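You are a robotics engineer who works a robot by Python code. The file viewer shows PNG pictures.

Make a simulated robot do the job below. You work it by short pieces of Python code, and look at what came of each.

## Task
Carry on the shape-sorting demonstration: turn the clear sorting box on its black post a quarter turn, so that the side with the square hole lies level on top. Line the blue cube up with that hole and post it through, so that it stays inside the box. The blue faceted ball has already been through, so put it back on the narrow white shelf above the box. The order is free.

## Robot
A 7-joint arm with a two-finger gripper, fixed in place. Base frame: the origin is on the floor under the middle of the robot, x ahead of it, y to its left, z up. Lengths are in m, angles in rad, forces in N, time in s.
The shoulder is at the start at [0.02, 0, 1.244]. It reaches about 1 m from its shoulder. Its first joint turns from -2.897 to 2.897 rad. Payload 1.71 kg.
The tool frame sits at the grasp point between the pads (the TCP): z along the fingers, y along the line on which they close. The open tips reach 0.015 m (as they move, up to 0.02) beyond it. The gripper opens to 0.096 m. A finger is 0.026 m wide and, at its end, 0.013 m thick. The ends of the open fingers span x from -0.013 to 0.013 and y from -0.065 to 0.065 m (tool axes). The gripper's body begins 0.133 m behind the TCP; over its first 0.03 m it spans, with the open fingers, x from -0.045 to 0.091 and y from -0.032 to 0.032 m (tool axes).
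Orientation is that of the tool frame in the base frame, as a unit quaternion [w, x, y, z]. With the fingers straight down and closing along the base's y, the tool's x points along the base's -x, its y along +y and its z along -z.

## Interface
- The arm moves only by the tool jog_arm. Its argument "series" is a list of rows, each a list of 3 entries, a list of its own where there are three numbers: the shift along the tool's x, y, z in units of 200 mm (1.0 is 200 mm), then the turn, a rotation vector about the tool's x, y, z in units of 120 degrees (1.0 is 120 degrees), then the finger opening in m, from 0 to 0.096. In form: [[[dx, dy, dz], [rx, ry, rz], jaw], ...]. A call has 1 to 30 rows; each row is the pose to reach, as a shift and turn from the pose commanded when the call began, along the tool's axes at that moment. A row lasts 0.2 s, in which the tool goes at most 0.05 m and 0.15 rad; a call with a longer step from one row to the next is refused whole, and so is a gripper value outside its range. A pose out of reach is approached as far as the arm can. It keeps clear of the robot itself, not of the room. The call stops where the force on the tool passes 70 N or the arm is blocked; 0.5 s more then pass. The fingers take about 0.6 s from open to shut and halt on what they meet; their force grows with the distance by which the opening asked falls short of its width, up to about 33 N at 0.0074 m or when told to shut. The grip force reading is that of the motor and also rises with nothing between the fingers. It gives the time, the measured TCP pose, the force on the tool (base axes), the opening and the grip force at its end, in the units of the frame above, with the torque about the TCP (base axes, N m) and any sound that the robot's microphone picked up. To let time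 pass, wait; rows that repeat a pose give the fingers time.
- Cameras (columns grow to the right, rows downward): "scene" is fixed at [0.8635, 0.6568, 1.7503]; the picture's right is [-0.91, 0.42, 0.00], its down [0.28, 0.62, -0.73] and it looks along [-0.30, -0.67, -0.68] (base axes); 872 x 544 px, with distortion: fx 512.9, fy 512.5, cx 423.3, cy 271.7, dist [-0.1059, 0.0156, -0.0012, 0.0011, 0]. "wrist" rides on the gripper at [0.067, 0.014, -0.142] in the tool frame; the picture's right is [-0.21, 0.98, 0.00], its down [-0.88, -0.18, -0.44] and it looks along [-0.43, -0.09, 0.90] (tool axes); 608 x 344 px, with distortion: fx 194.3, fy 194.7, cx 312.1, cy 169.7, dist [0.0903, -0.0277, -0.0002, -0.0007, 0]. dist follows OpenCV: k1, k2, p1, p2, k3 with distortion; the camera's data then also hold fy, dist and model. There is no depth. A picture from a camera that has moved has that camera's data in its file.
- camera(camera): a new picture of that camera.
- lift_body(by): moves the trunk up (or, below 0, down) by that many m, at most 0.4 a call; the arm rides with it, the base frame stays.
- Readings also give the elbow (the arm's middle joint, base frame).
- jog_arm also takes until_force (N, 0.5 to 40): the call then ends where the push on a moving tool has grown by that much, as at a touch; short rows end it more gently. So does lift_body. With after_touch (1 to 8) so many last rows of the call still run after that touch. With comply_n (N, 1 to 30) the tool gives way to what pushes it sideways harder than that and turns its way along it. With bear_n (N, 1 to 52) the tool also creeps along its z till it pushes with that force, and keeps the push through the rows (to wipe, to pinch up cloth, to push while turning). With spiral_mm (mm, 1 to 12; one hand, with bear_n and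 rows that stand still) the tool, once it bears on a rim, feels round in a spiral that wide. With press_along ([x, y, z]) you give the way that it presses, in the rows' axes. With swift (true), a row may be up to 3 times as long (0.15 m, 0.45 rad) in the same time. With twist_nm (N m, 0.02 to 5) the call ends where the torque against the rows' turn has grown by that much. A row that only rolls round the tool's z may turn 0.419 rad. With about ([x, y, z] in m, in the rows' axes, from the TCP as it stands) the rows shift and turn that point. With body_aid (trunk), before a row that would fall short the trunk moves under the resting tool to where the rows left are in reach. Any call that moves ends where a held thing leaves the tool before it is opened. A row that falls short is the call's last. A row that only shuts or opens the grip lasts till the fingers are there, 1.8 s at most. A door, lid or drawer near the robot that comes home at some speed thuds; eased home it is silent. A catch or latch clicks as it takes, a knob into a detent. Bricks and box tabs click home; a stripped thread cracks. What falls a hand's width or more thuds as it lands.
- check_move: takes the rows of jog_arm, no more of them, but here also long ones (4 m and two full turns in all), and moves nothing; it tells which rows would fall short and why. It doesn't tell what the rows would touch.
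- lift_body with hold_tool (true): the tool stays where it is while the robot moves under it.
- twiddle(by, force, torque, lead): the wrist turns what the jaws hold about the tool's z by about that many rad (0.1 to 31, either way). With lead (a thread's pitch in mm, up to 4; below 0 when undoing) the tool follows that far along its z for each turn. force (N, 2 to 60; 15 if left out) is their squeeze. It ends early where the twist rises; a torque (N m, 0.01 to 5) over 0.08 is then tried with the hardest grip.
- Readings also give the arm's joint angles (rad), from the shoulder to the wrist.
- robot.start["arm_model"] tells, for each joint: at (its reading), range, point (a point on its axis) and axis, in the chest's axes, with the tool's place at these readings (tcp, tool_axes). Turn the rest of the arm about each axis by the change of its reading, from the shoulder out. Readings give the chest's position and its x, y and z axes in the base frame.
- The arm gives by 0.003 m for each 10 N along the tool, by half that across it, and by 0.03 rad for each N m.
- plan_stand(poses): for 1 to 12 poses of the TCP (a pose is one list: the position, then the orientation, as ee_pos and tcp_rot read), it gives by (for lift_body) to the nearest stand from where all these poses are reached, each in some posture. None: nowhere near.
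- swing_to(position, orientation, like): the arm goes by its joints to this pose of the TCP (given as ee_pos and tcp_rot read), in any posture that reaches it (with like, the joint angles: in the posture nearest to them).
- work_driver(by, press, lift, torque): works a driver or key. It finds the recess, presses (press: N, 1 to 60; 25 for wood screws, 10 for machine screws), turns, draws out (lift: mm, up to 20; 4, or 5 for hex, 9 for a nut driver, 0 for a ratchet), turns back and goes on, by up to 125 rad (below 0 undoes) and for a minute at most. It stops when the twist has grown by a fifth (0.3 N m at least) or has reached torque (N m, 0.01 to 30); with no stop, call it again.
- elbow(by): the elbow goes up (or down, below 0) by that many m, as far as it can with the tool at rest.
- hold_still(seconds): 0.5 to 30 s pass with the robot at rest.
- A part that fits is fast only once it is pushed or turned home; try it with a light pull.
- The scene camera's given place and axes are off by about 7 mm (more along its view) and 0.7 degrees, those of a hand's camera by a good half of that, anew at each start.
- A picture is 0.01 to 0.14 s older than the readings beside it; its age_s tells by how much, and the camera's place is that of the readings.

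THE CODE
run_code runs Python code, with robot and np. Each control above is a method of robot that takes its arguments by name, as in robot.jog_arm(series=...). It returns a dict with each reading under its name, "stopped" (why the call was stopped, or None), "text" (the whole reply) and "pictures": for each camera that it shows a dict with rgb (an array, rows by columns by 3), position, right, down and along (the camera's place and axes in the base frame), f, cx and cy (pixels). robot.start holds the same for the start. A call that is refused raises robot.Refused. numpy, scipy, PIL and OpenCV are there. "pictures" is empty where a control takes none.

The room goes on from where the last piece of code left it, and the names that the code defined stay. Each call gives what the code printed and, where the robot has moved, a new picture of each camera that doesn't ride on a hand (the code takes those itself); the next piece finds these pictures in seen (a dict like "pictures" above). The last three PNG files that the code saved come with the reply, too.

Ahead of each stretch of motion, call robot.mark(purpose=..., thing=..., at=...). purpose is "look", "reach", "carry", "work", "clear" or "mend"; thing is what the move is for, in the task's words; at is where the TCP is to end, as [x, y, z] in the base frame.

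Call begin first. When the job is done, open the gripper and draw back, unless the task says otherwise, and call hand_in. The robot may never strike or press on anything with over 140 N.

Request:
begin()

```text
The code runs in /workdir/runs/start0.
t: 0.0
ee_pos: [0.3819, 0.2869, 1.3619]
tcp_rot: [0.0, 0.0, 1.0, 0.0]
ft_force: [-0.3, -0.7, -0.6]
torque: [-0.02, 0.0, -0.03]
width: 0.096
grip_force: 0.0
joint angles: [-0.707, 0.159, 0.002, 1.555, -0.01, 1.414, 0.71]
elbow: [0.096, 0.0688, 1.6355]
trunk travel left (down, up): [-0.323, 0.063]
chest position: [0.0203, 0.0007, 1.2446]
chest axes: [[0.9999, -0.0001, -0.0166], [0.0001, 1.0, -0.0001], [0.0166, 0.0001, 0.9999]]
at 0 s; pictures: scene
```

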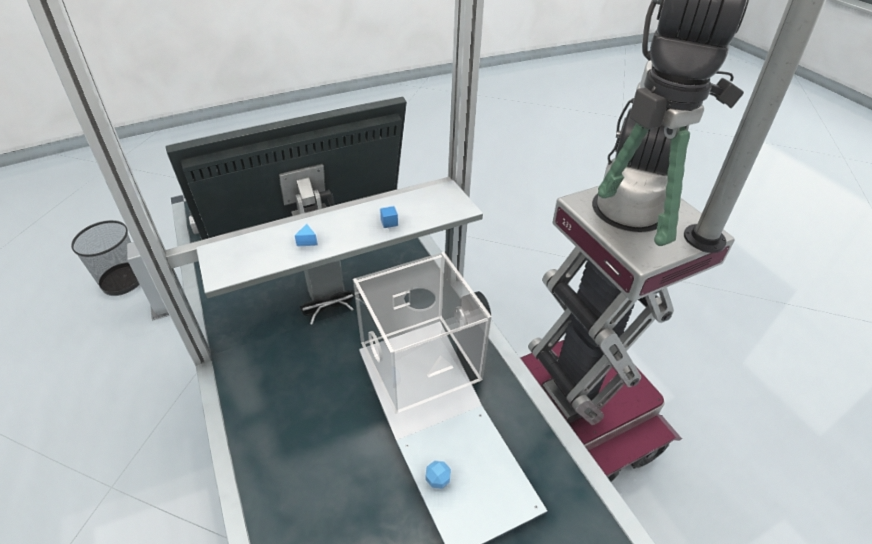

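```python
from PIL import Image
import cv2
print(robot.start.keys())
print(robot.start['text'])
print(robot.start['arm_model'])
s=robot.camera(camera='scene'); w=robot.camera(camera='wrist')
S=s['pictures']['scene']; W0=w['pictures']['wrist']
print({k:v for k,v in S.items() if k!='rgb'}); print({k:v for k,v in W0.items() if k!='rgb'})
def crop(p,box,sc,name):
    im=Image.fromarray(p['rgb']).crop(box); im=im.resize((int(im.width*sc),int(im.height*sc)),Image.BICUBIC); im.save(name)
crop(S,(330,230,530,440),5,'a.png'); crop(W0,(0,0,608,344),2,'b.png'); crop(S,(180,160,500,320),4,'c.png')
```

```text
dict_keys(['stopped', 'text', 't', 'ee_pos', 'tcp_rot', 'ft_force', 'torque', 'width', 'grip_force', 'joint angles', 'elbow', 'trunk travel left (down, up)', 'chest position', 'chest axes', 'pictures', 'arm_model'])
t: 0.0
ee_pos: [0.3819, 0.2869, 1.3619]
tcp_rot: [0.0, 0.0, 1.0, 0.0]
ft_force: [-0.3, -0.7, -0.6]
torque: [-0.02, 0.0, -0.03]
width: 0.096
grip_force: 0.0
joint angles: [-0.707, 0.159, 0.002, 1.555, -0.01, 1.414, 0.71]
elbow: [0.096, 0.0688, 1.6355]
trunk travel left (down, up): [-0.323, 0.063]
chest position: [0.0203, 0.0007, 1.2446]
chest axes: [[0.9999, -0.0001, -0.0166], [0.0001, 1.0, -0.0001], [0.0166, 0.0001, 0.9999]]
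{'at': [-0.70668, 0.159, 0.00192, 1.55579, -0.01065, 1.41389, 0.70983], 'range': [[-2.86234, 2.86234], [-1.46608, 2.05949], [-2.56563, 2.56563], [0.03491, 2.56563], [-2.86234, 2.86234], [-2.00713, 2.00713], [-3.00197, 3.00197]], 'point': [[0.0022, -0.0001, -0.1689], [-0.0006, -0.0001, 0.0005], [0.012, 0.0123, 0.1199], [0.0703, 0.066, 0.3931], [0.1552, 0.1392, 0.4171], [0.3281, 0.287, 0.387], [0.3304, 0.287, 0.3171]], 'axis': [[0.0166, 0.0001, -0.9999], [-0.6493, 0.7605, -0.0107], [0.1041, 0.1028, 0.9892], [-0.6507, 0.7593, -0.0104], [0.7536, 0.6441, -0.131], [-0.6517, 0.7582, -0.021], [0.033, 0.0006, -0.9995]], 'slides': [False, False, False, False, False, False, False], 'tcp': [0.3366, 0.2871, 0.1302], 'tool_axes': [[-0.9995, -0.0004, -0.033], [-0.0005, 1.0, 0.0006], [0.033, 0.0006, -0.9995]]}
{'position': array([0.8635, 0.6568, 1.7503]), 'right': array([-0.9094,  0.4159,  0.    ]), 'down': array([ 0.283 ,  0.6186, -0.733 ]), 'along': array([-0.3049, -0.6665, -0.6803]), 'f': 512.9, 'cx': 423.3, 'cy': 271.7, 'fy': 512.5, 'dist': array([-0.1059,  0.0156, -0.0012,  0.0011,  0.    ]), 'model': 'radial', 'age_s': 0.019}
{'position': array([0.3151, 0.2998, 1.5046]), 'right': array([2.060e-01, 9.785e-01, 3.000e-04]), 'down': array([ 0.8769, -0.1848,  0.4439]), 'along': array([ 0.4343, -0.0911, -0.8961]), 'f': 194.3, 'cx': 312.1, 'cy': 169.7, 'fy': 194.7, 'dist': array([ 0.0903, -0.0277, -0.0002, -0.0007,  0.    ]), 'model': 'radial', 'age_s': 0.042}
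at 0 s; pictures: a.png, b.png, c.png
```

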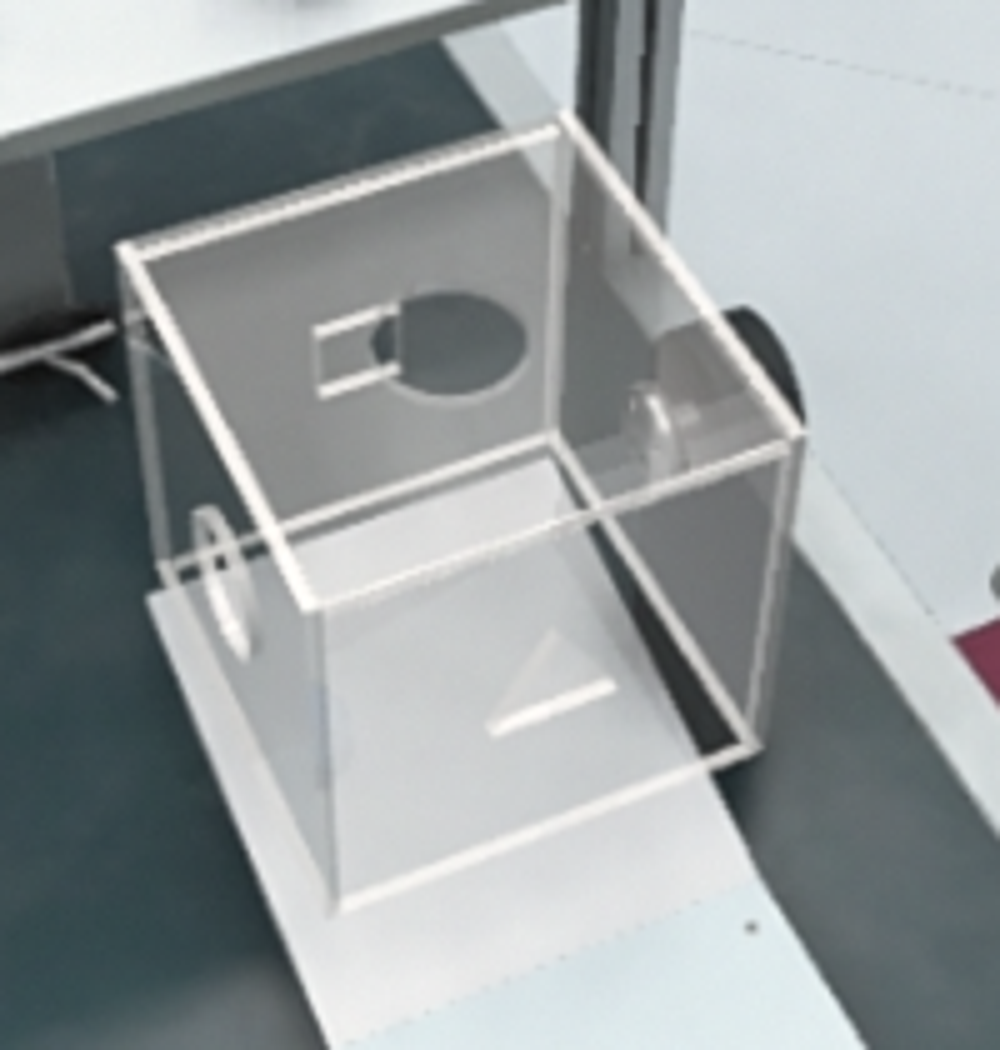

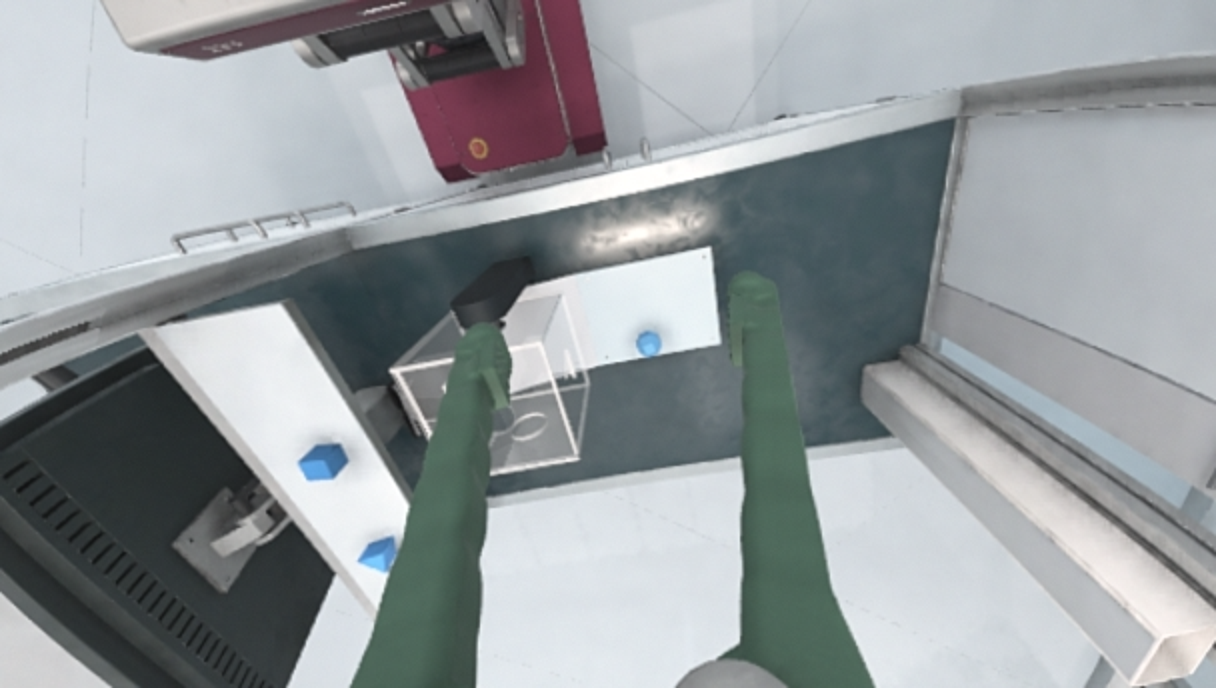

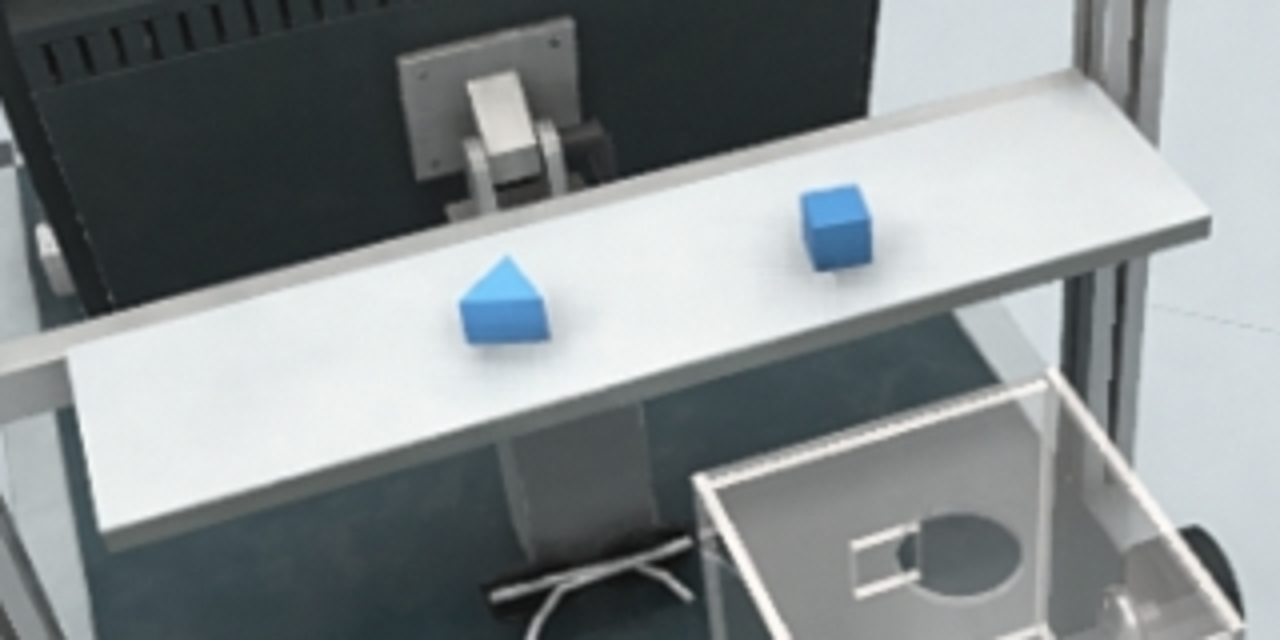

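```python
crop(W0,(180,115,380,255),6,'a.png')
crop(W0,(60,140,220,310),6,'b.png')
crop(S,(380,390,580,544),5,'c.png')
```

```text
at 0 s; pictures: a.png, b.png, c.png
```

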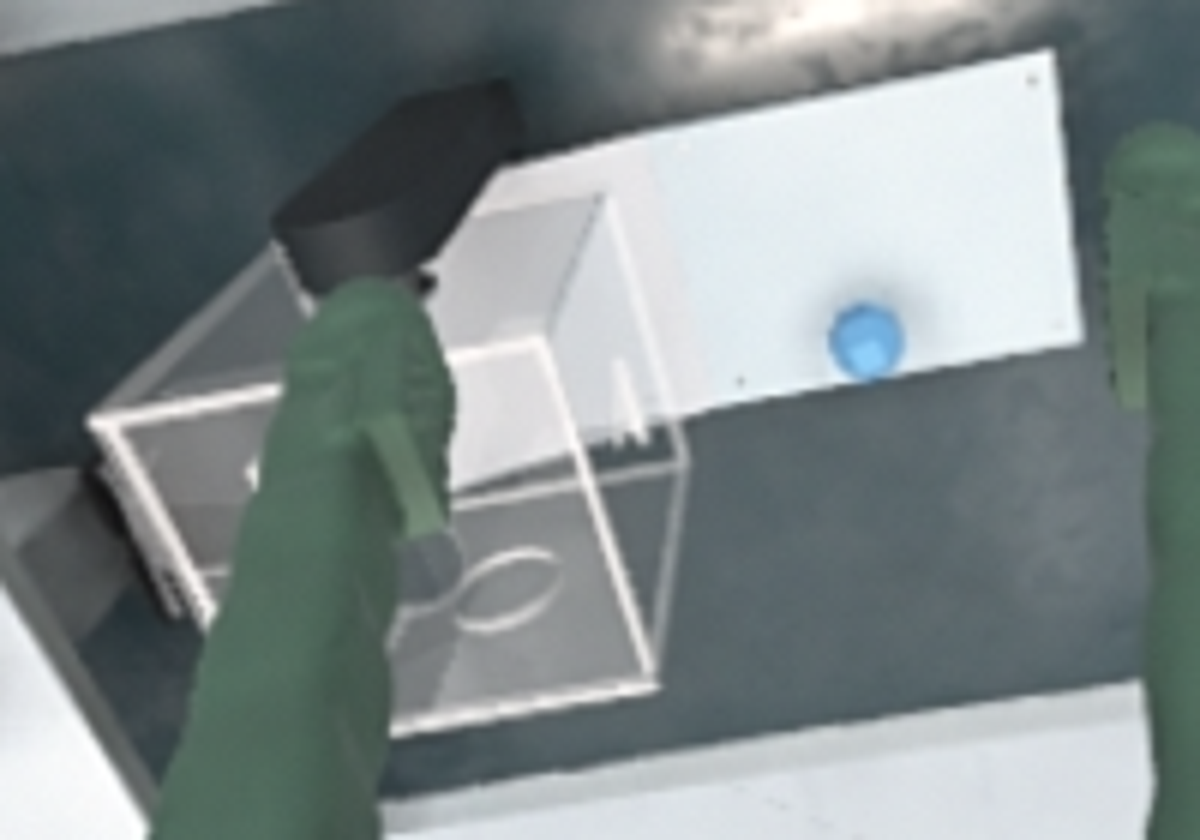

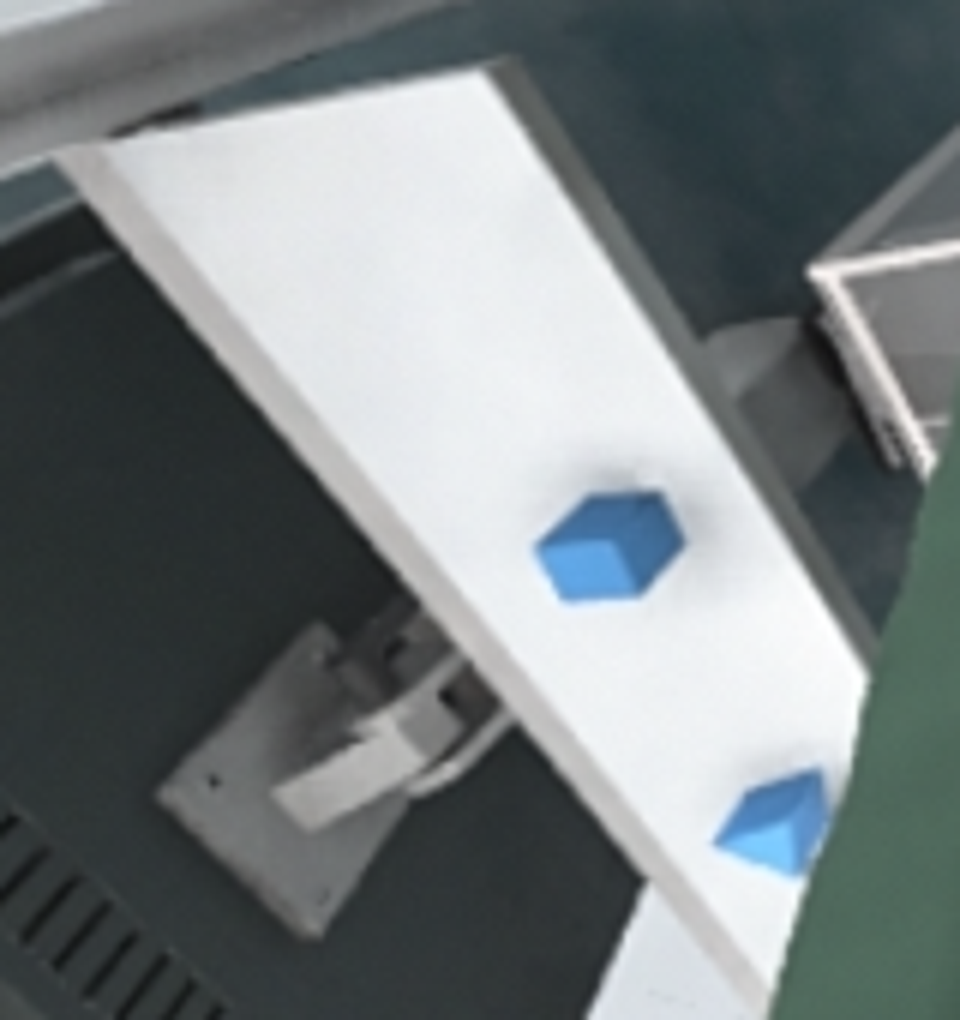

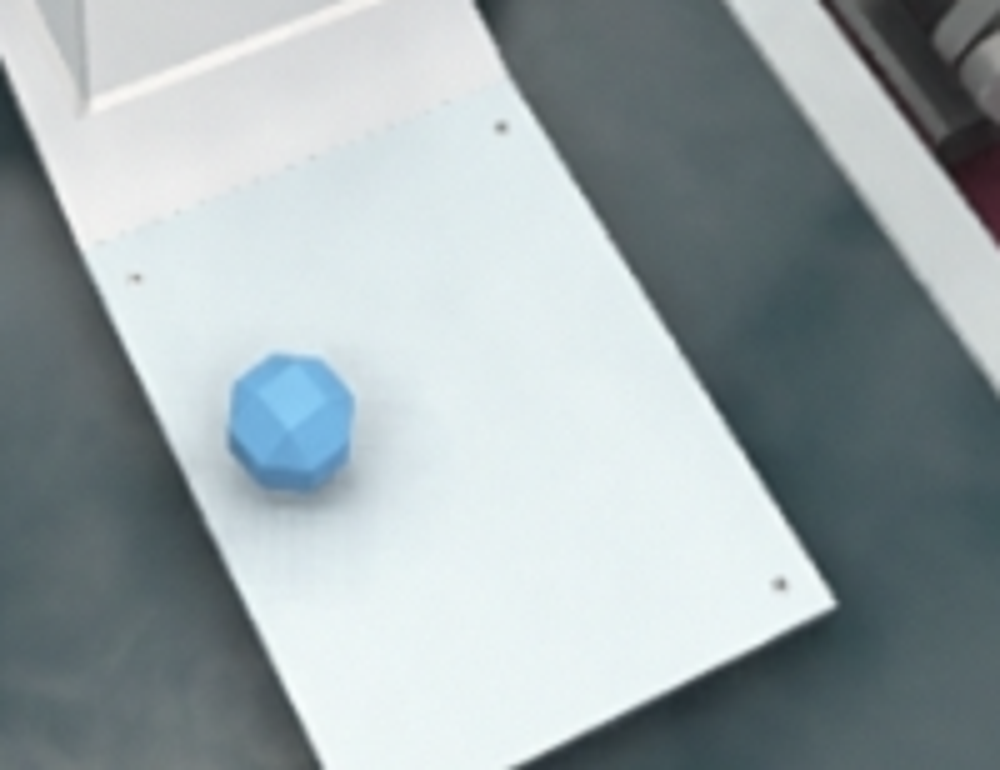

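```python
from scipy.spatial.transform import Rotation as Rot
from scipy.optimize import least_squares
def K(p): return np.array([[p['f'],0,p['cx']],[0,p['fy'],p['cy']],[0,0,1]])
def Rc(p):
    R=np.array([p['right'],p['down'],p['along']]).T
    u,_,v=np.linalg.svd(R); return u@v
def ray(p,uv):
    n=cv2.undistortPointsIter(np.array([[uv]],float),K(p),np.array(p['dist']),None,None,(3,100,1e-9))[0,0]
    d=Rc(p)@np.array([n[0],n[1],1]); return np.array(p['position']),d/np.linalg.norm(d)
def proj(p,X):
    X=np.atleast_2d(np.array(X,float)); c=(X-p['position'])@Rc(p)
    return cv2.projectPoints(c,np.zeros(3),np.zeros(3),K(p),np.array(p['dist']))[0][:,0]
def tri(obs):
    A=np.zeros((3,3));b=np.zeros(3)
    for p,uv in obs:
        o,d=ray(p,uv);M=np.eye(3)-np.outer(d,d);A+=M;b+=M@o
    X=np.linalg.solve(A,b)
    return X,[np.round(proj(p,X)[0]-uv,1) for p,uv in obs]
def onz(p,uv,z):
    o,d=ray(p,uv);return o+d*(z-o[2])/d[2]
def cp(x,y,x0,y0,sc): return np.array([x0+x/sc-0.5,y0+y/sc-0.5])
sa=lambda x,y:cp(x,y,330,230,5); wa=lambda x,y:cp(x,y,180,115,6); wb=lambda x,y:cp(x,y,60,140,6); sc_=lambda x,y:cp(x,y,180,160,4); sd=lambda x,y:cp(x,y,380,390,5)
np.set_printoptions(precision=4,suppress=True)
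P={
'top -x -y':(sa(565,113),wa(88,420)),
'top -x +y':(sa(805,432),wa(543,338)),
'top +x +y':(sa(308,610),wa(658,688)),
'bot -x +y':(sa(760,748),wa(603,193)),
'bot +x +y':(sa(335,912),wa(688,462)),
'ball':(sd(291,422),wa(866,341)),
'plate corner':(sd(838,603),wa(1053,48)),
'screw1':(sd(780,584),wa(1033,80)),
'screw2':(sd(135,277),wa(741,381)),
'shelf -x +y':(sc_(1211,214),wb(483,68)),
'cube top -x+y':(sc_(871,220),wb(613,541)),
'cube top +x+y':(sc_(812,226),wb(642,596)),
'cube top +x-y':(sc_(801,192),wb(564,602)),
'cube top -x-y':(sc_(858,184),wb(533,548)),
'cube bot -x+y':(sc_(872,263),wb(664,489)),
'cube bot +x+y':(sc_(815,272),wb(686,541)),
}
for k,(a,b) in P.items(): print(k,*tri([(S,a),(W0,b)]))
```

```text
top -x -y [ 0.5025 -0.0387  1.0769] [array([0.2, 0.3]), array([-0.3,  0.2])]
top -x +y [0.5032 0.1549 1.0803] [array([0.4, 0.4]), array([-0.3,  0.3])]
top +x +y [0.6919 0.154  1.0797] [array([0., 0.]), array([-0.,  0.])]
bot -x +y [0.5057 0.1531 0.893 ] [array([-0.7, -0.7]), array([ 0.5, -0.4])]
bot +x +y [0.6889 0.1523 0.8889] [array([0.2, 0.3]), array([-0.1,  0.1])]
ball [0.6585 0.274  0.8303] [array([0.2, 0.2]), array([-0.1,  0.1])]
plate corner [0.5024 0.415  0.8086] [array([0.6, 0.3]), array([-0.3,  0.3])]
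screw1 [0.5183 0.4007 0.8109] [array([0.9, 0.5]), array([-0.4,  0.4])]
screw2 [0.6832 0.1836 0.807 ] [array([0.4, 0.4]), array([-0.2,  0.2])]
shelf -x +y [ 0.3911 -0.0785  1.1123] [array([0.4, 0.8]), array([-1. ,  0.5])]
cube top -x+y [ 0.5695 -0.1096  1.1441] [array([0. , 0.1]), array([-0.1,  0.1])]
cube top +x+y [ 0.5983 -0.1148  1.1445] [array([0.2, 0.7]), array([-0.7,  0.5])]
cube top +x-y [ 0.5934 -0.143   1.1454] [array([0.2, 0.6]), array([-0.6,  0.4])]
cube top -x-y [ 0.5649 -0.1377  1.1459] [array([0.1, 0.3]), array([-0.3,  0.2])]
cube bot -x+y [ 0.5695 -0.11    1.1159] [array([0.2, 0.5]), array([-0.5,  0.3])]
cube bot +x+y [ 0.5977 -0.1166  1.1146] [array([0.2, 0.6]), array([-0.5,  0.4])]
at 0 s; pictures: none, as the robot has not moved
```

```python
def onplane(p,uv,ax,val):
    o,d=ray(p,uv);return o+d*(val-o[ax])/d[ax]
print('square', [onplane(S,sa(*q),1,-0.035) for q in [(315,332),(398,306),(400,368),(322,393)]])
print('tri', [onplane(S,sa(*q),1,0.151) for q in [(490,728),(617,683),(553,630)]])
print('round', [onz(S,sa(*q),1.08) for q in [(370,345),(528,340),(450,291),(450,398)]])
print('ring', [onplane(S,sa(*q),0,0.69) for q in [(205,507),(245,660)]])
print('shelf', [onz(S,sc_(*q),1.114) for q in [(1211,214),(1087,80),(68,350),(103,533)]])
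print('prism', [onz(S,sc_(*q),1.114) for q in [(465,344),(551,341)]])
print('upright', onz(S,(465,190),1.114), onz(S,(160,258),1.11))
# mean of several pictures for less grain
def avg(cam,n=6):
    ps=[robot.camera(camera=cam)['pictures'][cam] for i in range(n)]
    p=dict(ps[-1]); p['rgb']=np.mean([q['rgb'].astype(float) for q in ps],0).round().astype(np.uint8)
    print('diff',np.abs(ps[0]['rgb'].astype(float)-ps[-1]['rgb']).mean()); return p
S=avg('scene',2)
crop(S,(570,0,790,260),4,'a.png')
crop(S,(380,275,450,325),14,'b.png')
crop(S,(415,450,465,500),16,'c.png')
```

```text
square [array([ 0.6161, -0.035 ,  1.0035]), array([ 0.5792, -0.035 ,  1.0032]), array([ 0.5791, -0.035 ,  0.9662]), array([ 0.6146, -0.035 ,  0.9665])]
tri [array([0.6237, 0.151 , 0.9706]), array([0.5711, 0.151 , 0.9687]), array([0.599 , 0.151 , 1.0159])]
round [array([0.6257, 0.0503, 1.08  ]), array([0.5723, 0.0719, 1.08  ]), array([0.5877, 0.0369, 1.08  ]), array([0.6101, 0.0864, 1.08  ])]
ring [array([0.69  , 0.0357, 1.0051]), array([0.69  , 0.0684, 0.9488])]
shelf [array([ 0.3917, -0.0793,  1.114 ]), array([ 0.3926, -0.2203,  1.114 ]), array([ 0.955 , -0.2172,  1.114 ]), array([ 0.9548, -0.0778,  1.114 ])]
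prism [array([ 0.7728, -0.1379,  1.114 ]), array([ 0.7338, -0.1224,  1.114 ])]
upright [ 0.3842 -0.1698  1.114 ] [ 1.0272 -0.2193  1.11  ]
diff 0.8013335638154344
at 0 s; pictures: a.png, b.png, c.png
```

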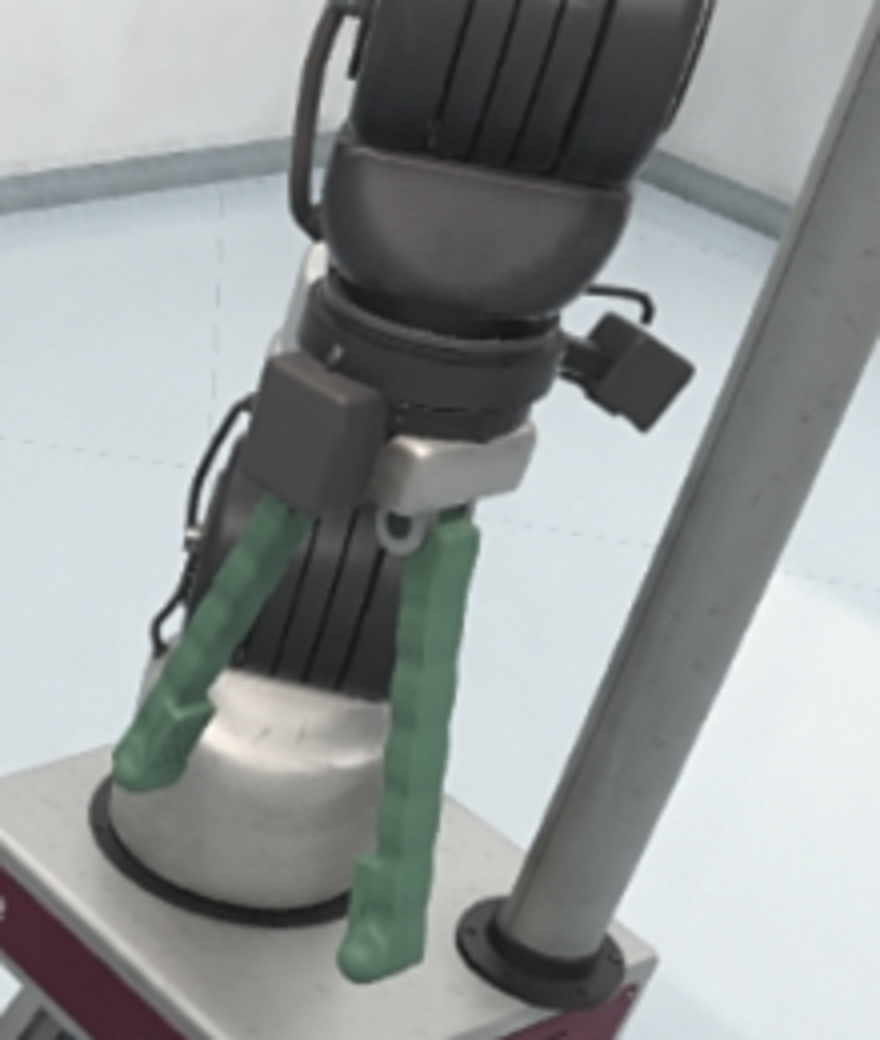

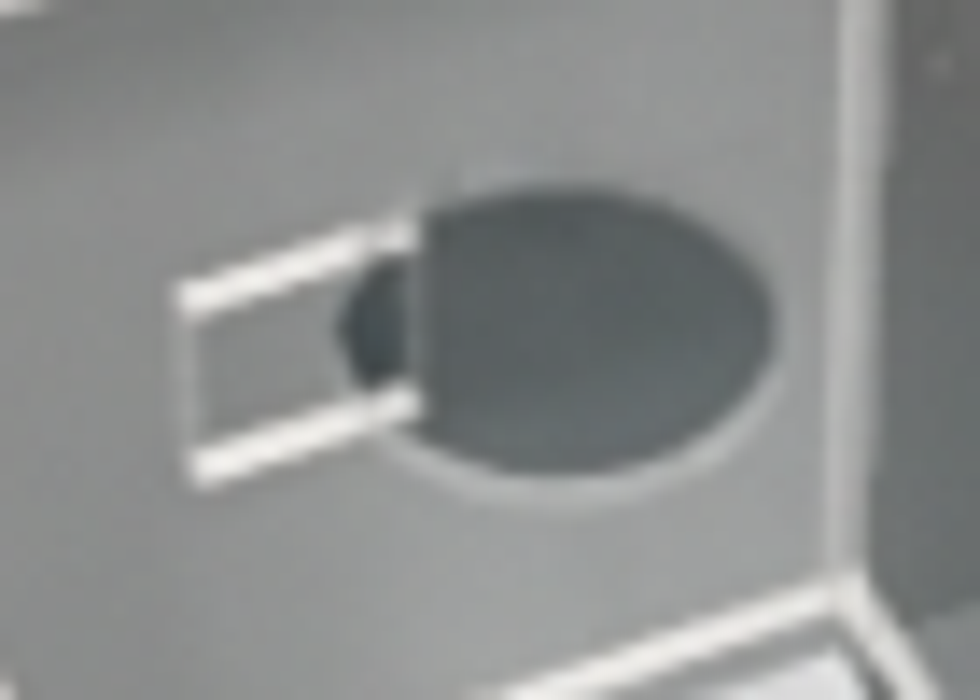

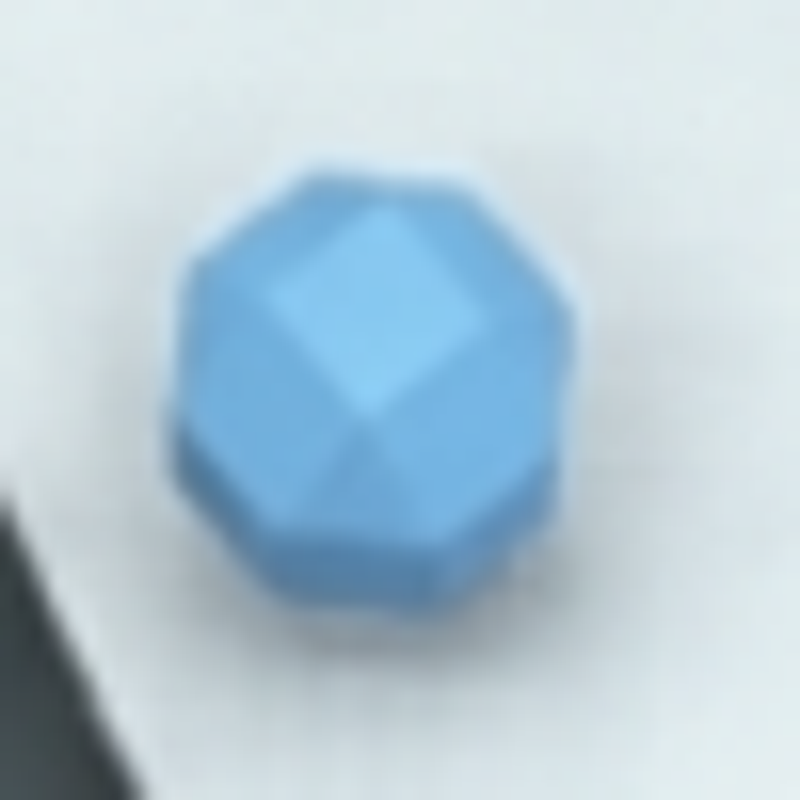

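```python
se=lambda x,y:cp(x,y,415,450,16)
top=[onz(S,se(*q),0.852) for q in [(383,198),(495,320),(365,420),(258,297)]]
print(top)
for i in range(4):
    d=top[(i+1)%4]-top[i]; print(np.linalg.norm(d),np.degrees(np.arctan2(d[1],d[0]))%90)
R0=Rot.from_quat([0,1,0,0])
def RZ(deg): return Rot.from_euler('z',deg,degrees=True)
def q_(R): x,y,z,w=R.as_quat(); return [w,x,y,z]
def Rq(q): return Rot.from_quat([q[1],q[2],q[3],q[0]])
poses=[[0.6585,0.274,0.83]+q_(RZ(20)*R0),[0.6585,0.274,0.83]+q_(RZ(-25)*R0),[0.67,-0.14,1.135]+q_(RZ(20)*R0),[0.67,-0.14,1.135]+q_(RZ(-70)*R0),[0.6,-0.058,1.06]+q_(RZ(-90)*R0),[0.6,0.13,1.09]+q_(RZ(-90)*R0),[0.58,-0.126,1.14]+q_(RZ(-100)*R0)]
print(robot.plan_stand(poses=poses)['text'])
for p in poses: print(robot.plan_stand(poses=[p])['text'])
# monitor top corners, finger tips
print(proj(S,[[0.3819,0.2869+0.056,1.3619-0.015],[0.3819,0.2869-0.056,1.3619-0.015]]), cp(385,975,570,0,4),cp(140,785,570,0,4))
print('vesa',tri([(S,sc_(398,57)),(W0,wb(318,938))]),tri([(S,sc_(575,17)),(W0,wb(157,795))]))
```

```text
[array([0.652 , 0.2617, 0.852 ]), array([0.6469, 0.2807, 0.852 ]), array([0.6657, 0.2855, 0.852 ]), array([0.6704, 0.2668, 0.852 ])]
0.019718123430748653 15.038570446651718
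0.019457905421109218 14.135597432656747
0.019277176641633705 14.096538193040828
0.019139046103249555 15.448439592235871
by: None
by: -0.1
by: -0.1
by: 0.0
by: 0.0
by: 0.0
by: 0.0
by: 0.0
[[667.6544 243.9338]
 [610.2049 197.1108]] [665.75 243.25] [604.5  195.75]
vesa (array([ 0.7518, -0.3501,  1.1488]), [array([0.2, 0.8]), array([-0.9,  0.6])]) (array([ 0.6504, -0.3513,  1.149 ]), [array([0. , 0.1]), array([-0.1,  0.1])])
at 0 s; pictures: scene
```

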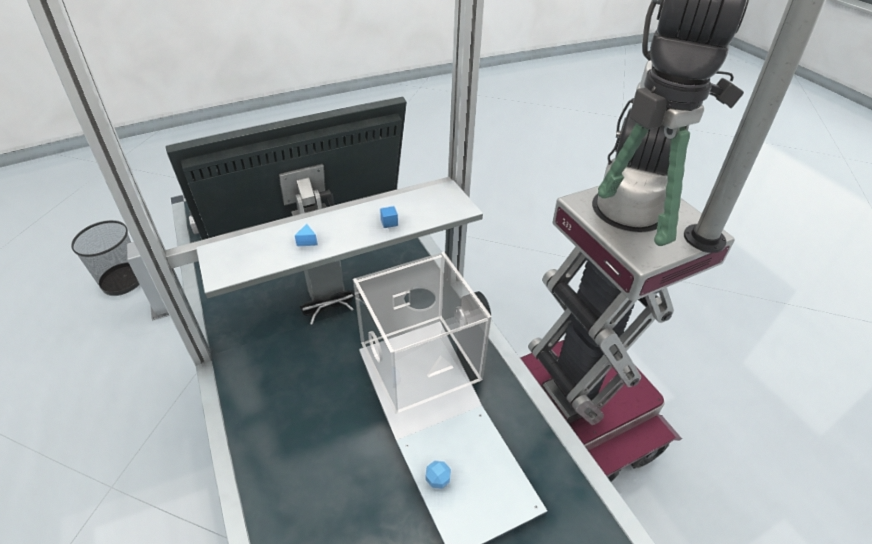

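```python
from scipy.spatial.transform import Slerp
from scipy.interpolate import CubicSpline, PchipInterpolator
print('upright',[onplane(S,q,1,-0.2) for q in [(449,170),(470,170),(457,20),(482,20)]])
cmd={'p':np.array(robot.start['ee_pos']),'R':Rq(robot.start['tcp_rot']),'j':0.096}
def ori(yaw,tilt=0): return RZ(yaw)*Rot.from_euler('y',-tilt,degrees=True)*R0
def rows_of(poses):
    out=[]
    for p,R,j in poses:
        d=cmd['R'].inv().apply(np.array(p)-cmd['p'])/0.2
        r=(cmd['R'].inv()*R).as_rotvec()/np.radians(120)
        out.append([d.tolist(),r.tolist(),float(np.clip(j,0,0.096))])
    return out
def show(r):
    print({k:r[k] for k in ['stopped','t','ee_pos','tcp_rot','ft_force','torque','width','grip_force','joint angles','elbow'] if k in r})
last=None
def go(poses,**kw):
    global last
    r=robot.jog_arm(series=rows_of(poses),**kw); last=r
    print(r['text'])
    if r['stopped'] is None: cmd.update(p=np.array(poses[-1][0],float),R=poses[-1][1],j=poses[-1][2])
    else: cmd.update(p=np.array(r['ee_pos']),R=Rq(r['tcp_rot']),j=poses[-1][2])
    print('err mm',(np.array(r['ee_pos'])-cmd['p'])*1000,'deg',np.degrees((Rq(r['tcp_rot'])*cmd['R'].inv()).as_rotvec()))
    return r
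def bez(ctrl,n=400):
    c=np.array(ctrl,float);t=np.linspace(0,1,n)[:,None,None];c=np.repeat(c[None],n,0)
    while c.shape[1]>1: c=c[:,:-1]*(1-t)+c[:,1:]*t
    return c[:,0]
def prof(n,a=0.25):
    t=(np.arange(n)+0.5)/n; v=np.minimum(1,np.minimum(t,1-t)/a); v=np.sin(v*np.pi/2); return np.cumsum(v)/v.sum()
def path(ctrl,R1,j1,n,rs=(0,1),js=(0,1)):
    C=bez([cmd['p']]+list(ctrl)); L=np.r_[0,np.cumsum(np.linalg.norm(np.diff(C,axis=0),axis=1))]; L/=max(L[-1],1e-9)
    sl=Slerp([0,1],Rot.concatenate([cmd['R'],R1])); out=[]
    for s in prof(n):
        p=np.array([np.interp(s,L,C[:,i]) for i in range(3)])
        u=np.clip((s-rs[0])/(rs[1]-rs[0]),0,1); v=np.clip((s-js[0])/(js[1]-js[0]),0,1)
        out.append((p,sl(u),cmd['j']+(j1-cmd['j'])*v))
    pp=[cmd['p']]+[o[0] for o in out]; RR=[cmd['R']]+[o[1] for o in out]
    print('max step',np.linalg.norm(np.diff(pp,axis=0),axis=1).max(),max((a.inv()*b).magnitude() for a,b in zip(RR,RR[1:])))
    return out
Rb=ori(-30.3,15); print(Rb.as_matrix())
ball=np.array([0.6587,0.2737,0.831])
poses=[list(ball)+q_(Rb),[0.672,-0.14,1.14]+q_(ori(-30.3,15)),[0.672,-0.14,1.2]+q_(ori(-30.3,15)),[0.66,0.274,1.2]+q_(Rb),[0.6,-0.058,1.06]+q_(ori(-90)),[0.6,0.14,1.10]+q_(ori(-90)),[0.58,-0.126,1.2]+q_(ori(-100))]
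for p in poses: print(robot.plan_stand(poses=[p])['text'])
zb=Rb.apply([0,0,1]); pre=ball-0.11*zb
pa=path([[0.56,0.31,1.27],ball-0.3*zb,pre],Rb,0.08,16,rs=(0,0.8))
print(robot.check_move(series=rows_of(pa+[(ball,Rb,0.08)]))['text'])
for p in pa: print(p[0])
```

```text
upright [array([ 0.41  , -0.2   ,  1.1549]), array([ 0.3571, -0.2   ,  1.1414]), array([ 0.4051, -0.2   ,  1.4695]), array([ 0.3528, -0.2   ,  1.4636])]
[[-0.834   0.5045  0.2235]
 [ 0.4873  0.8634 -0.1306]
 [-0.2588  0.     -0.9659]]
by: -0.1
by: 0.0
by: 0.0
by: 0.0
by: 0.0
by: 0.0
by: 0.0
max step 0.03928682989114734 0.056065608941806754
every row is in reach
[0.3886 0.2878 1.3584]
[0.4075 0.2902 1.3477]
[0.4348 0.2937 1.3301]
[0.4651 0.2974 1.3066]
[0.4934 0.3006 1.2795]
[0.5187 0.3031 1.2496]
[0.5407 0.3048 1.2171]
[0.5595 0.3055 1.1826]
[0.5755 0.3052 1.1467]
[0.589  0.304  1.1099]
[0.6006 0.3019 1.0724]
[0.6109 0.299  1.0346]
[0.6201 0.2953 0.9974]
[0.6275 0.2917 0.9658]
[0.6324 0.2891 0.9447]
[0.6341 0.2881 0.9373]
at 0 s; pictures: scene
```

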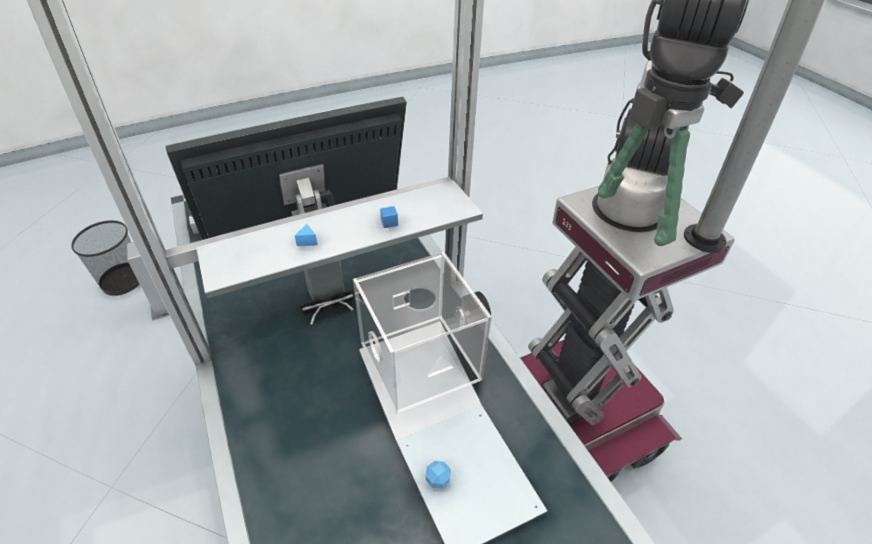

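```python
robot.mark(purpose='reach',thing='blue faceted ball',at=[0.659,0.274,0.835])
go(pa)
W1=robot.camera(camera='wrist')['pictures']['wrist']; W1['ee']=(np.array(last['ee_pos']),Rq(last['tcp_rot']))
W0['ee']=(np.array(robot.start['ee_pos']),Rq(robot.start['tcp_rot']))
crop(W1,(0,0,608,344),2,'a.png')
print(proj(W1,ball))
```

```text
t: 4.4
ee_pos: [0.6352, 0.2882, 0.9392]
tcp_rot: [0.127, 0.258, 0.957, -0.034]
ft_force: [0.4, -0.2, -0.1]
torque: [0.02, 0.01, 0.01]
width: 0.0795
grip_force: 0.1
joint angles: [-0.674, 1.051, -0.23, 1.351, -0.073, 0.614, 1.154]
elbow: [0.315, 0.2227, 1.4099]
joints allow a turn about the tool's z of: [2.443, -4.712]
trunk travel left (down, up): [-0.323, 0.063]
chest position: [0.0204, 0.0007, 1.2446]
chest axes: [[0.9999, -0.0001, -0.0166], [0.0001, 1.0, -0.0001], [0.0166, 0.0001, 0.9999]]
err mm [1.081  0.1361 1.9482] deg [-0.0336 -0.1096  0.1278]
[[311.7301 130.4677]]
at 4 s; pictures: scene, a.png
```

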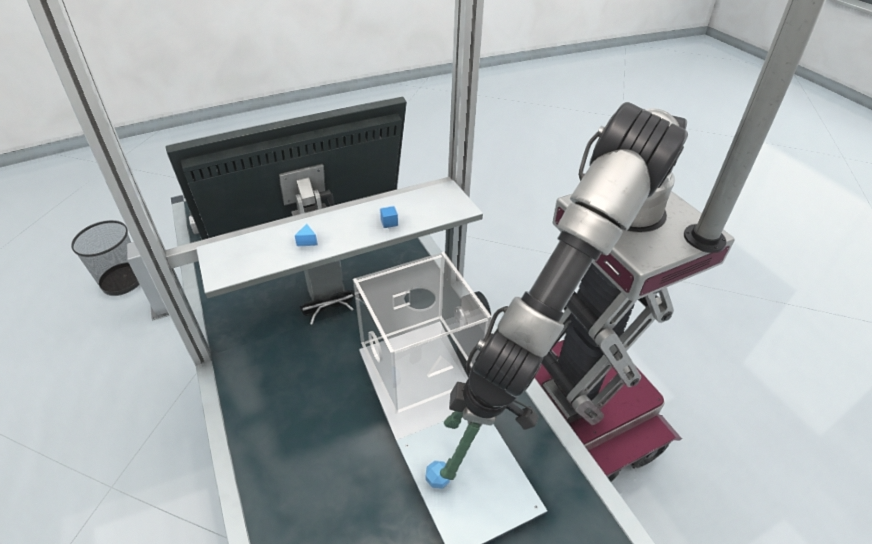

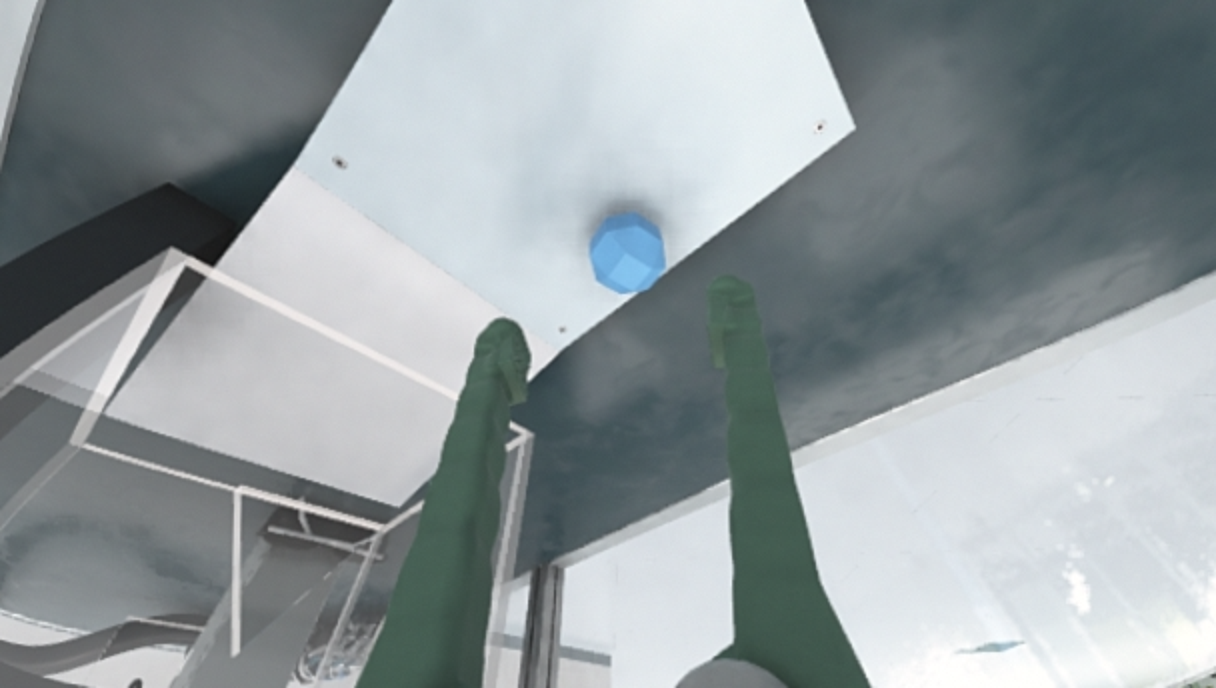

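```python
S1=seen['scene']
crop(W1,(225,90,405,230),6,'a.png'); crop(W1,(0,60,210,344),4,'b.png'); crop(W1,(380,40,450,90),10,'c.png')
```

```text
at 4 s; pictures: a.png, b.png, c.png
```

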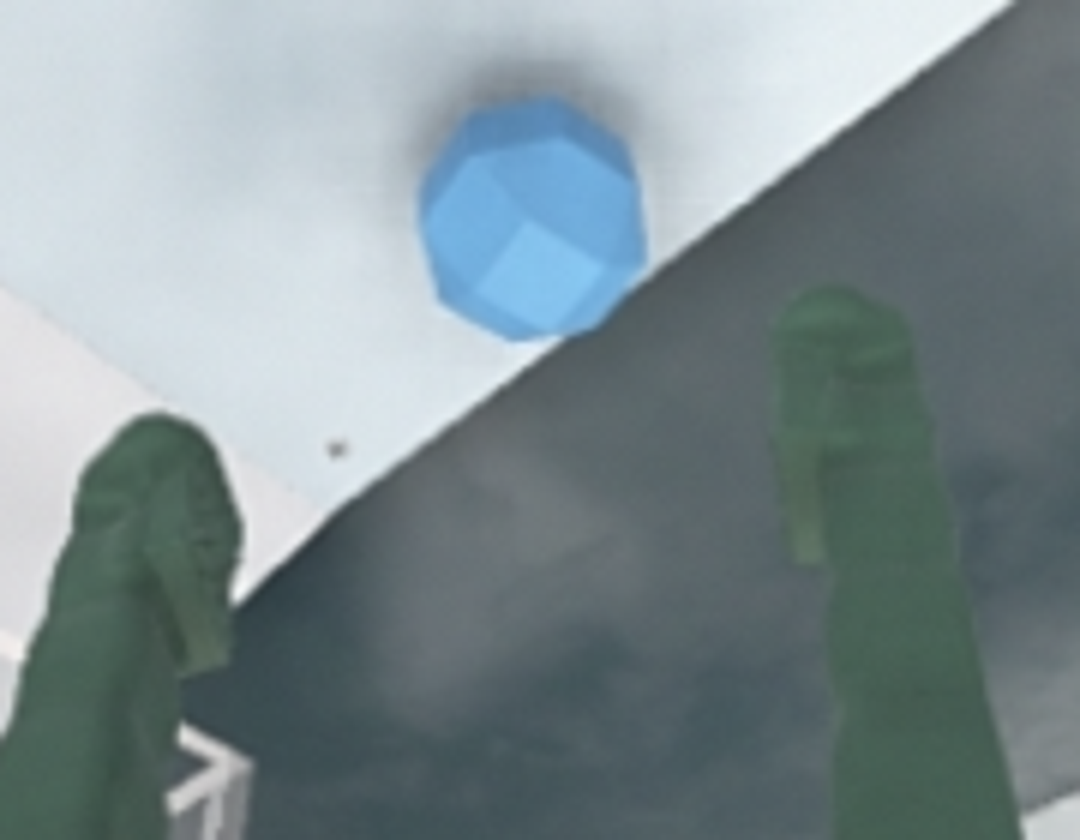

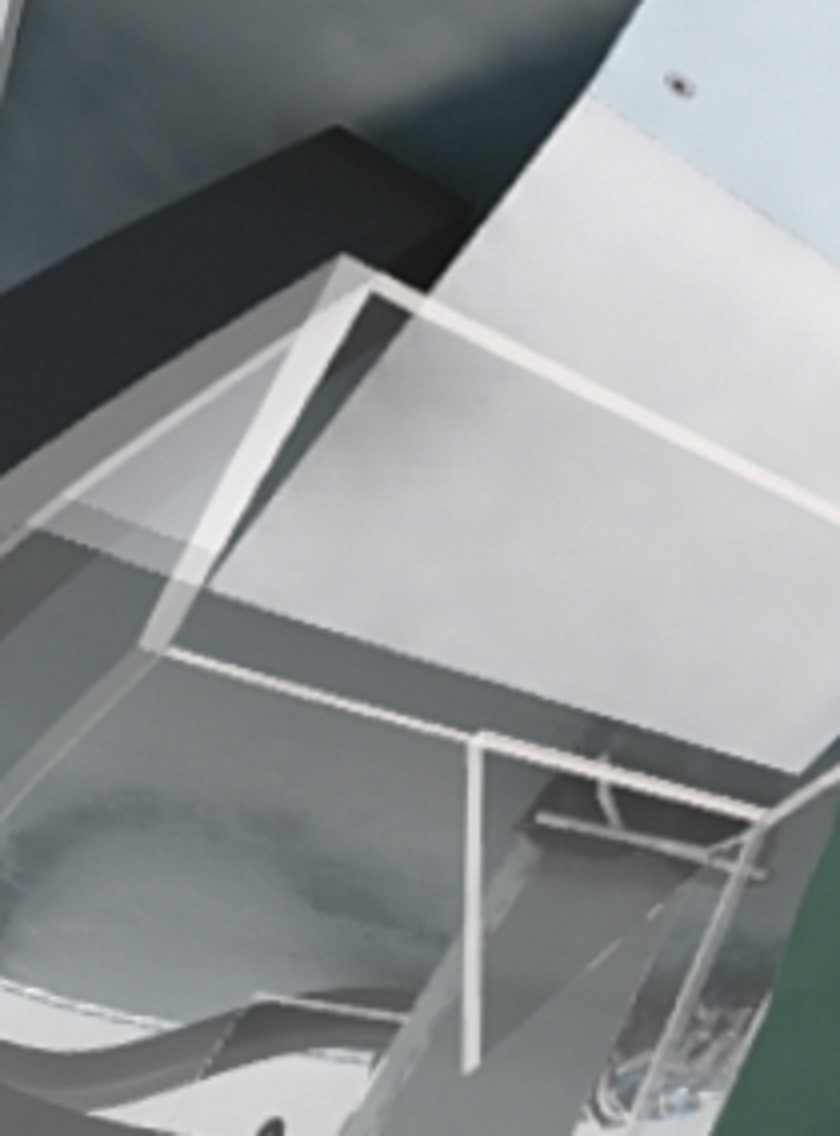

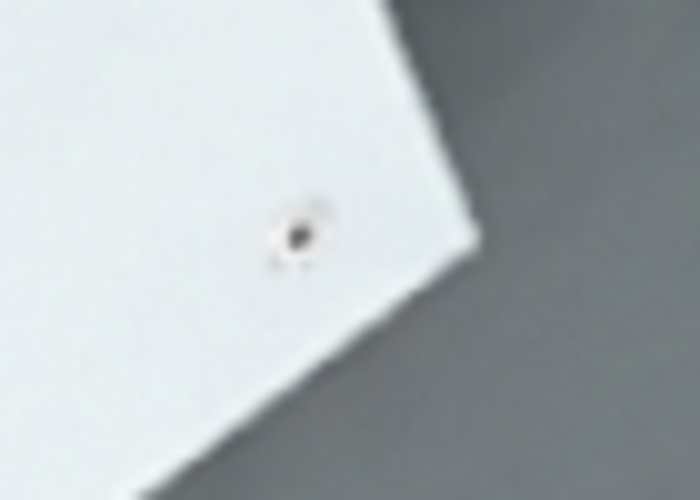

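```python
w1a=lambda x,y:cp(x,y,225,90,6); w1b=lambda x,y:cp(x,y,0,60,4); w1c=lambda x,y:cp(x,y,380,40,10)
V={'S':S,'W0':W0,'W1':W1}
OBS={k:{'S':a,'W0':b} for k,(a,b) in P.items()}
OBS['screw2']['W1']=w1a(337,449)
OBS['screw3']={'S':sd(501,127),'W1':w1b(679,85)}
OBS['screw4']={'W0':wa(1058,325),'W1':w1c(300,237)}
OBS['plate corner2']={'W0':wa(1084,342),'W1':w1c(484,243)}
OBS['bot -x +y']['W1']=w1b(341,253)
OBS['bot +x +y']['W1']=w1a(254,765)
OBS['ball']['W1']=w1a(533,220)
OBS['bt0']={'S':se(383,198),'W1':w1a(477,289)}
OBS['bt1']={'S':se(495,320),'W1':w1a(528,220)}
OBS['bt2']={'S':se(365,420),'W1':w1a(604,264)}
OBS['bt3']={'S':se(258,297),'W1':w1a(553,334)}
OBS['ramp +x']={'S':sa(146,598),'W1':w1b(797,775)}
cal={'S':np.zeros(6),'W':np.zeros(6)}
def corr(p,c=None):
    kind='S' if p['f']>300 else 'W'
    c=cal[kind] if c is None else c
    R=Rc(p); q=dict(p); q['position']=p['position']+R@c[:3]; R2=R@Rot.from_rotvec(c[3:]).as_matrix()
    q['right'],q['down'],q['along']=R2.T; return q
EXTRA=[]
def ba(verbose=True):
    names=list(OBS); X0=np.array([tri([(corr(V[v]),uv) for v,uv in OBS[n].items()])[0] for n in names])
    def res(x,rep=False):
        cs,cw=x[:6],x[6:12]; X=x[12:].reshape(-1,3); D=dict(zip(names,X)); r=[]
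        for v in V:
            p=corr(V[v],cs if v[0]=='S' else cw); nn=[n for n in names if v in OBS[n]]
            if not nn: continue
            e=proj(p,[D[n] for n in nn])-np.array([OBS[n][v] for n in nn]); r.append(e.ravel()/0.4)
            if rep: print(v,'rms',np.sqrt((e**2).mean()).round(2),[(n,ee.round(1)) for n,ee in zip(nn,e) if np.abs(ee).max()>0.7])
        r+= [cs[:3]/np.array([.005,.005,.008]),cs[3:]/np.radians(0.5),cw[:3]/np.array([.003,.003,.004]),cw[3:]/np.radians(0.3)]
        zs=np.array([D['screw%d'%i][2] for i in (1,2,3,4)]); r.append((zs-zs.mean())/0.0003)
        for f in EXTRA: r.append(np.ravel(f(D,cs,cw)))
        return np.concatenate(r)
    s=least_squares(res,np.r_[cal['S'],cal['W'],X0.ravel()],loss='soft_l1',f_scale=2,x_scale=0.01)
    cal['S'],cal['W']=s.x[:6],s.x[6:12]; res(s.x,True)
    sd_=np.sqrt(np.diag(np.linalg.inv(s.jac.T@s.jac)))
    print('S',cal['S'][:3]*1000,np.degrees(cal['S'][3:]),'W',cal['W'][:3]*1000,np.degrees(cal['W'][3:]),'sdW',sd_[6:9]*1000,np.degrees(sd_[9:12]))
    D=dict(zip(names,s.x[12:].reshape(-1,3)))
    if verbose:
        for n,e in zip(names,sd_[12:].reshape(-1,3)): print(n,D[n],(e*1000).round(1))
    return D
D=ba()
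```

```text
S rms 0.2 [('bot +x +y', array([-0.2,  0.8]))]
W0 rms 0.47 [('bot -x +y', array([ 0.5, -2.5])), ('bot +x +y', array([0.8, 0.5]))]
W1 rms 0.21 [('bot +x +y', array([-0.9,  0.1]))]
S [-1.8047  0.023   3.4019] [-0.3073  0.4185 -0.0992] W [1.9619 1.1087 1.9037] [ 0.0156  0.4853 -0.1826] sdW [2.6118 2.8226 3.4218] [0.1453 0.1649 0.256 ]
top -x -y [ 0.5034 -0.026   1.0812] [2.5 2.6 3.8]
top -x +y [0.5039 0.163  1.0835] [2.4 2.5 3.6]
top +x +y [0.6905 0.1629 1.0831] [2.1 2.6 3.5]
bot -x +y [0.5021 0.162  0.8926] [2.6 3.  3.7]
bot +x +y [0.6886 0.1654 0.8976] [2.3 2.8 3.4]
ball [0.657  0.2827 0.8364] [2.5 2.8 3.7]
plate corner [0.5025 0.4216 0.814 ] [3.1 3.2 4.5]
screw1 [0.5185 0.4071 0.8162] [3.  3.2 3.7]
screw2 [0.6816 0.1942 0.8162] [2.5 2.9 3.7]
shelf -x +y [ 0.3942 -0.0641  1.1172] [2.7 2.8 4. ]
cube top -x+y [ 0.5695 -0.0956  1.1473] [2.5 2.7 3.7]
cube top +x+y [ 0.598  -0.1005  1.1475] [2.4 2.7 3.7]
cube top +x-y [ 0.5931 -0.1279  1.1485] [2.5 2.8 3.8]
cube top -x-y [ 0.565  -0.1228  1.1491] [2.5 2.8 3.8]
cube bot -x+y [ 0.5695 -0.0955  1.1197] [2.5 2.7 3.8]
cube bot +x+y [ 0.5974 -0.102   1.1183] [2.4 2.7 3.8]
screw3 [0.5178 0.195  0.8162] [2.6 3.1 3.7]
screw4 [0.6819 0.406  0.8162] [2.9 3.1 3.7]
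plate corner2 [0.7045 0.4247 0.8031] [10.3  5.6 16.8]
bt0 [0.6506 0.2715 0.8586] [2.5 2.8 3.7]
bt1 [0.6457 0.2895 0.8592] [2.5 2.8 3.7]
bt2 [0.664  0.2936 0.8575] [2.5 2.8 3.6]
bt3 [0.6689 0.2761 0.8589] [2.5 2.8 3.6]
ramp +x [ 0.6958 -0.0292  0.8704] [2.3 3.2 3.5]
at 4 s; pictures: none, as the robot has not moved
```

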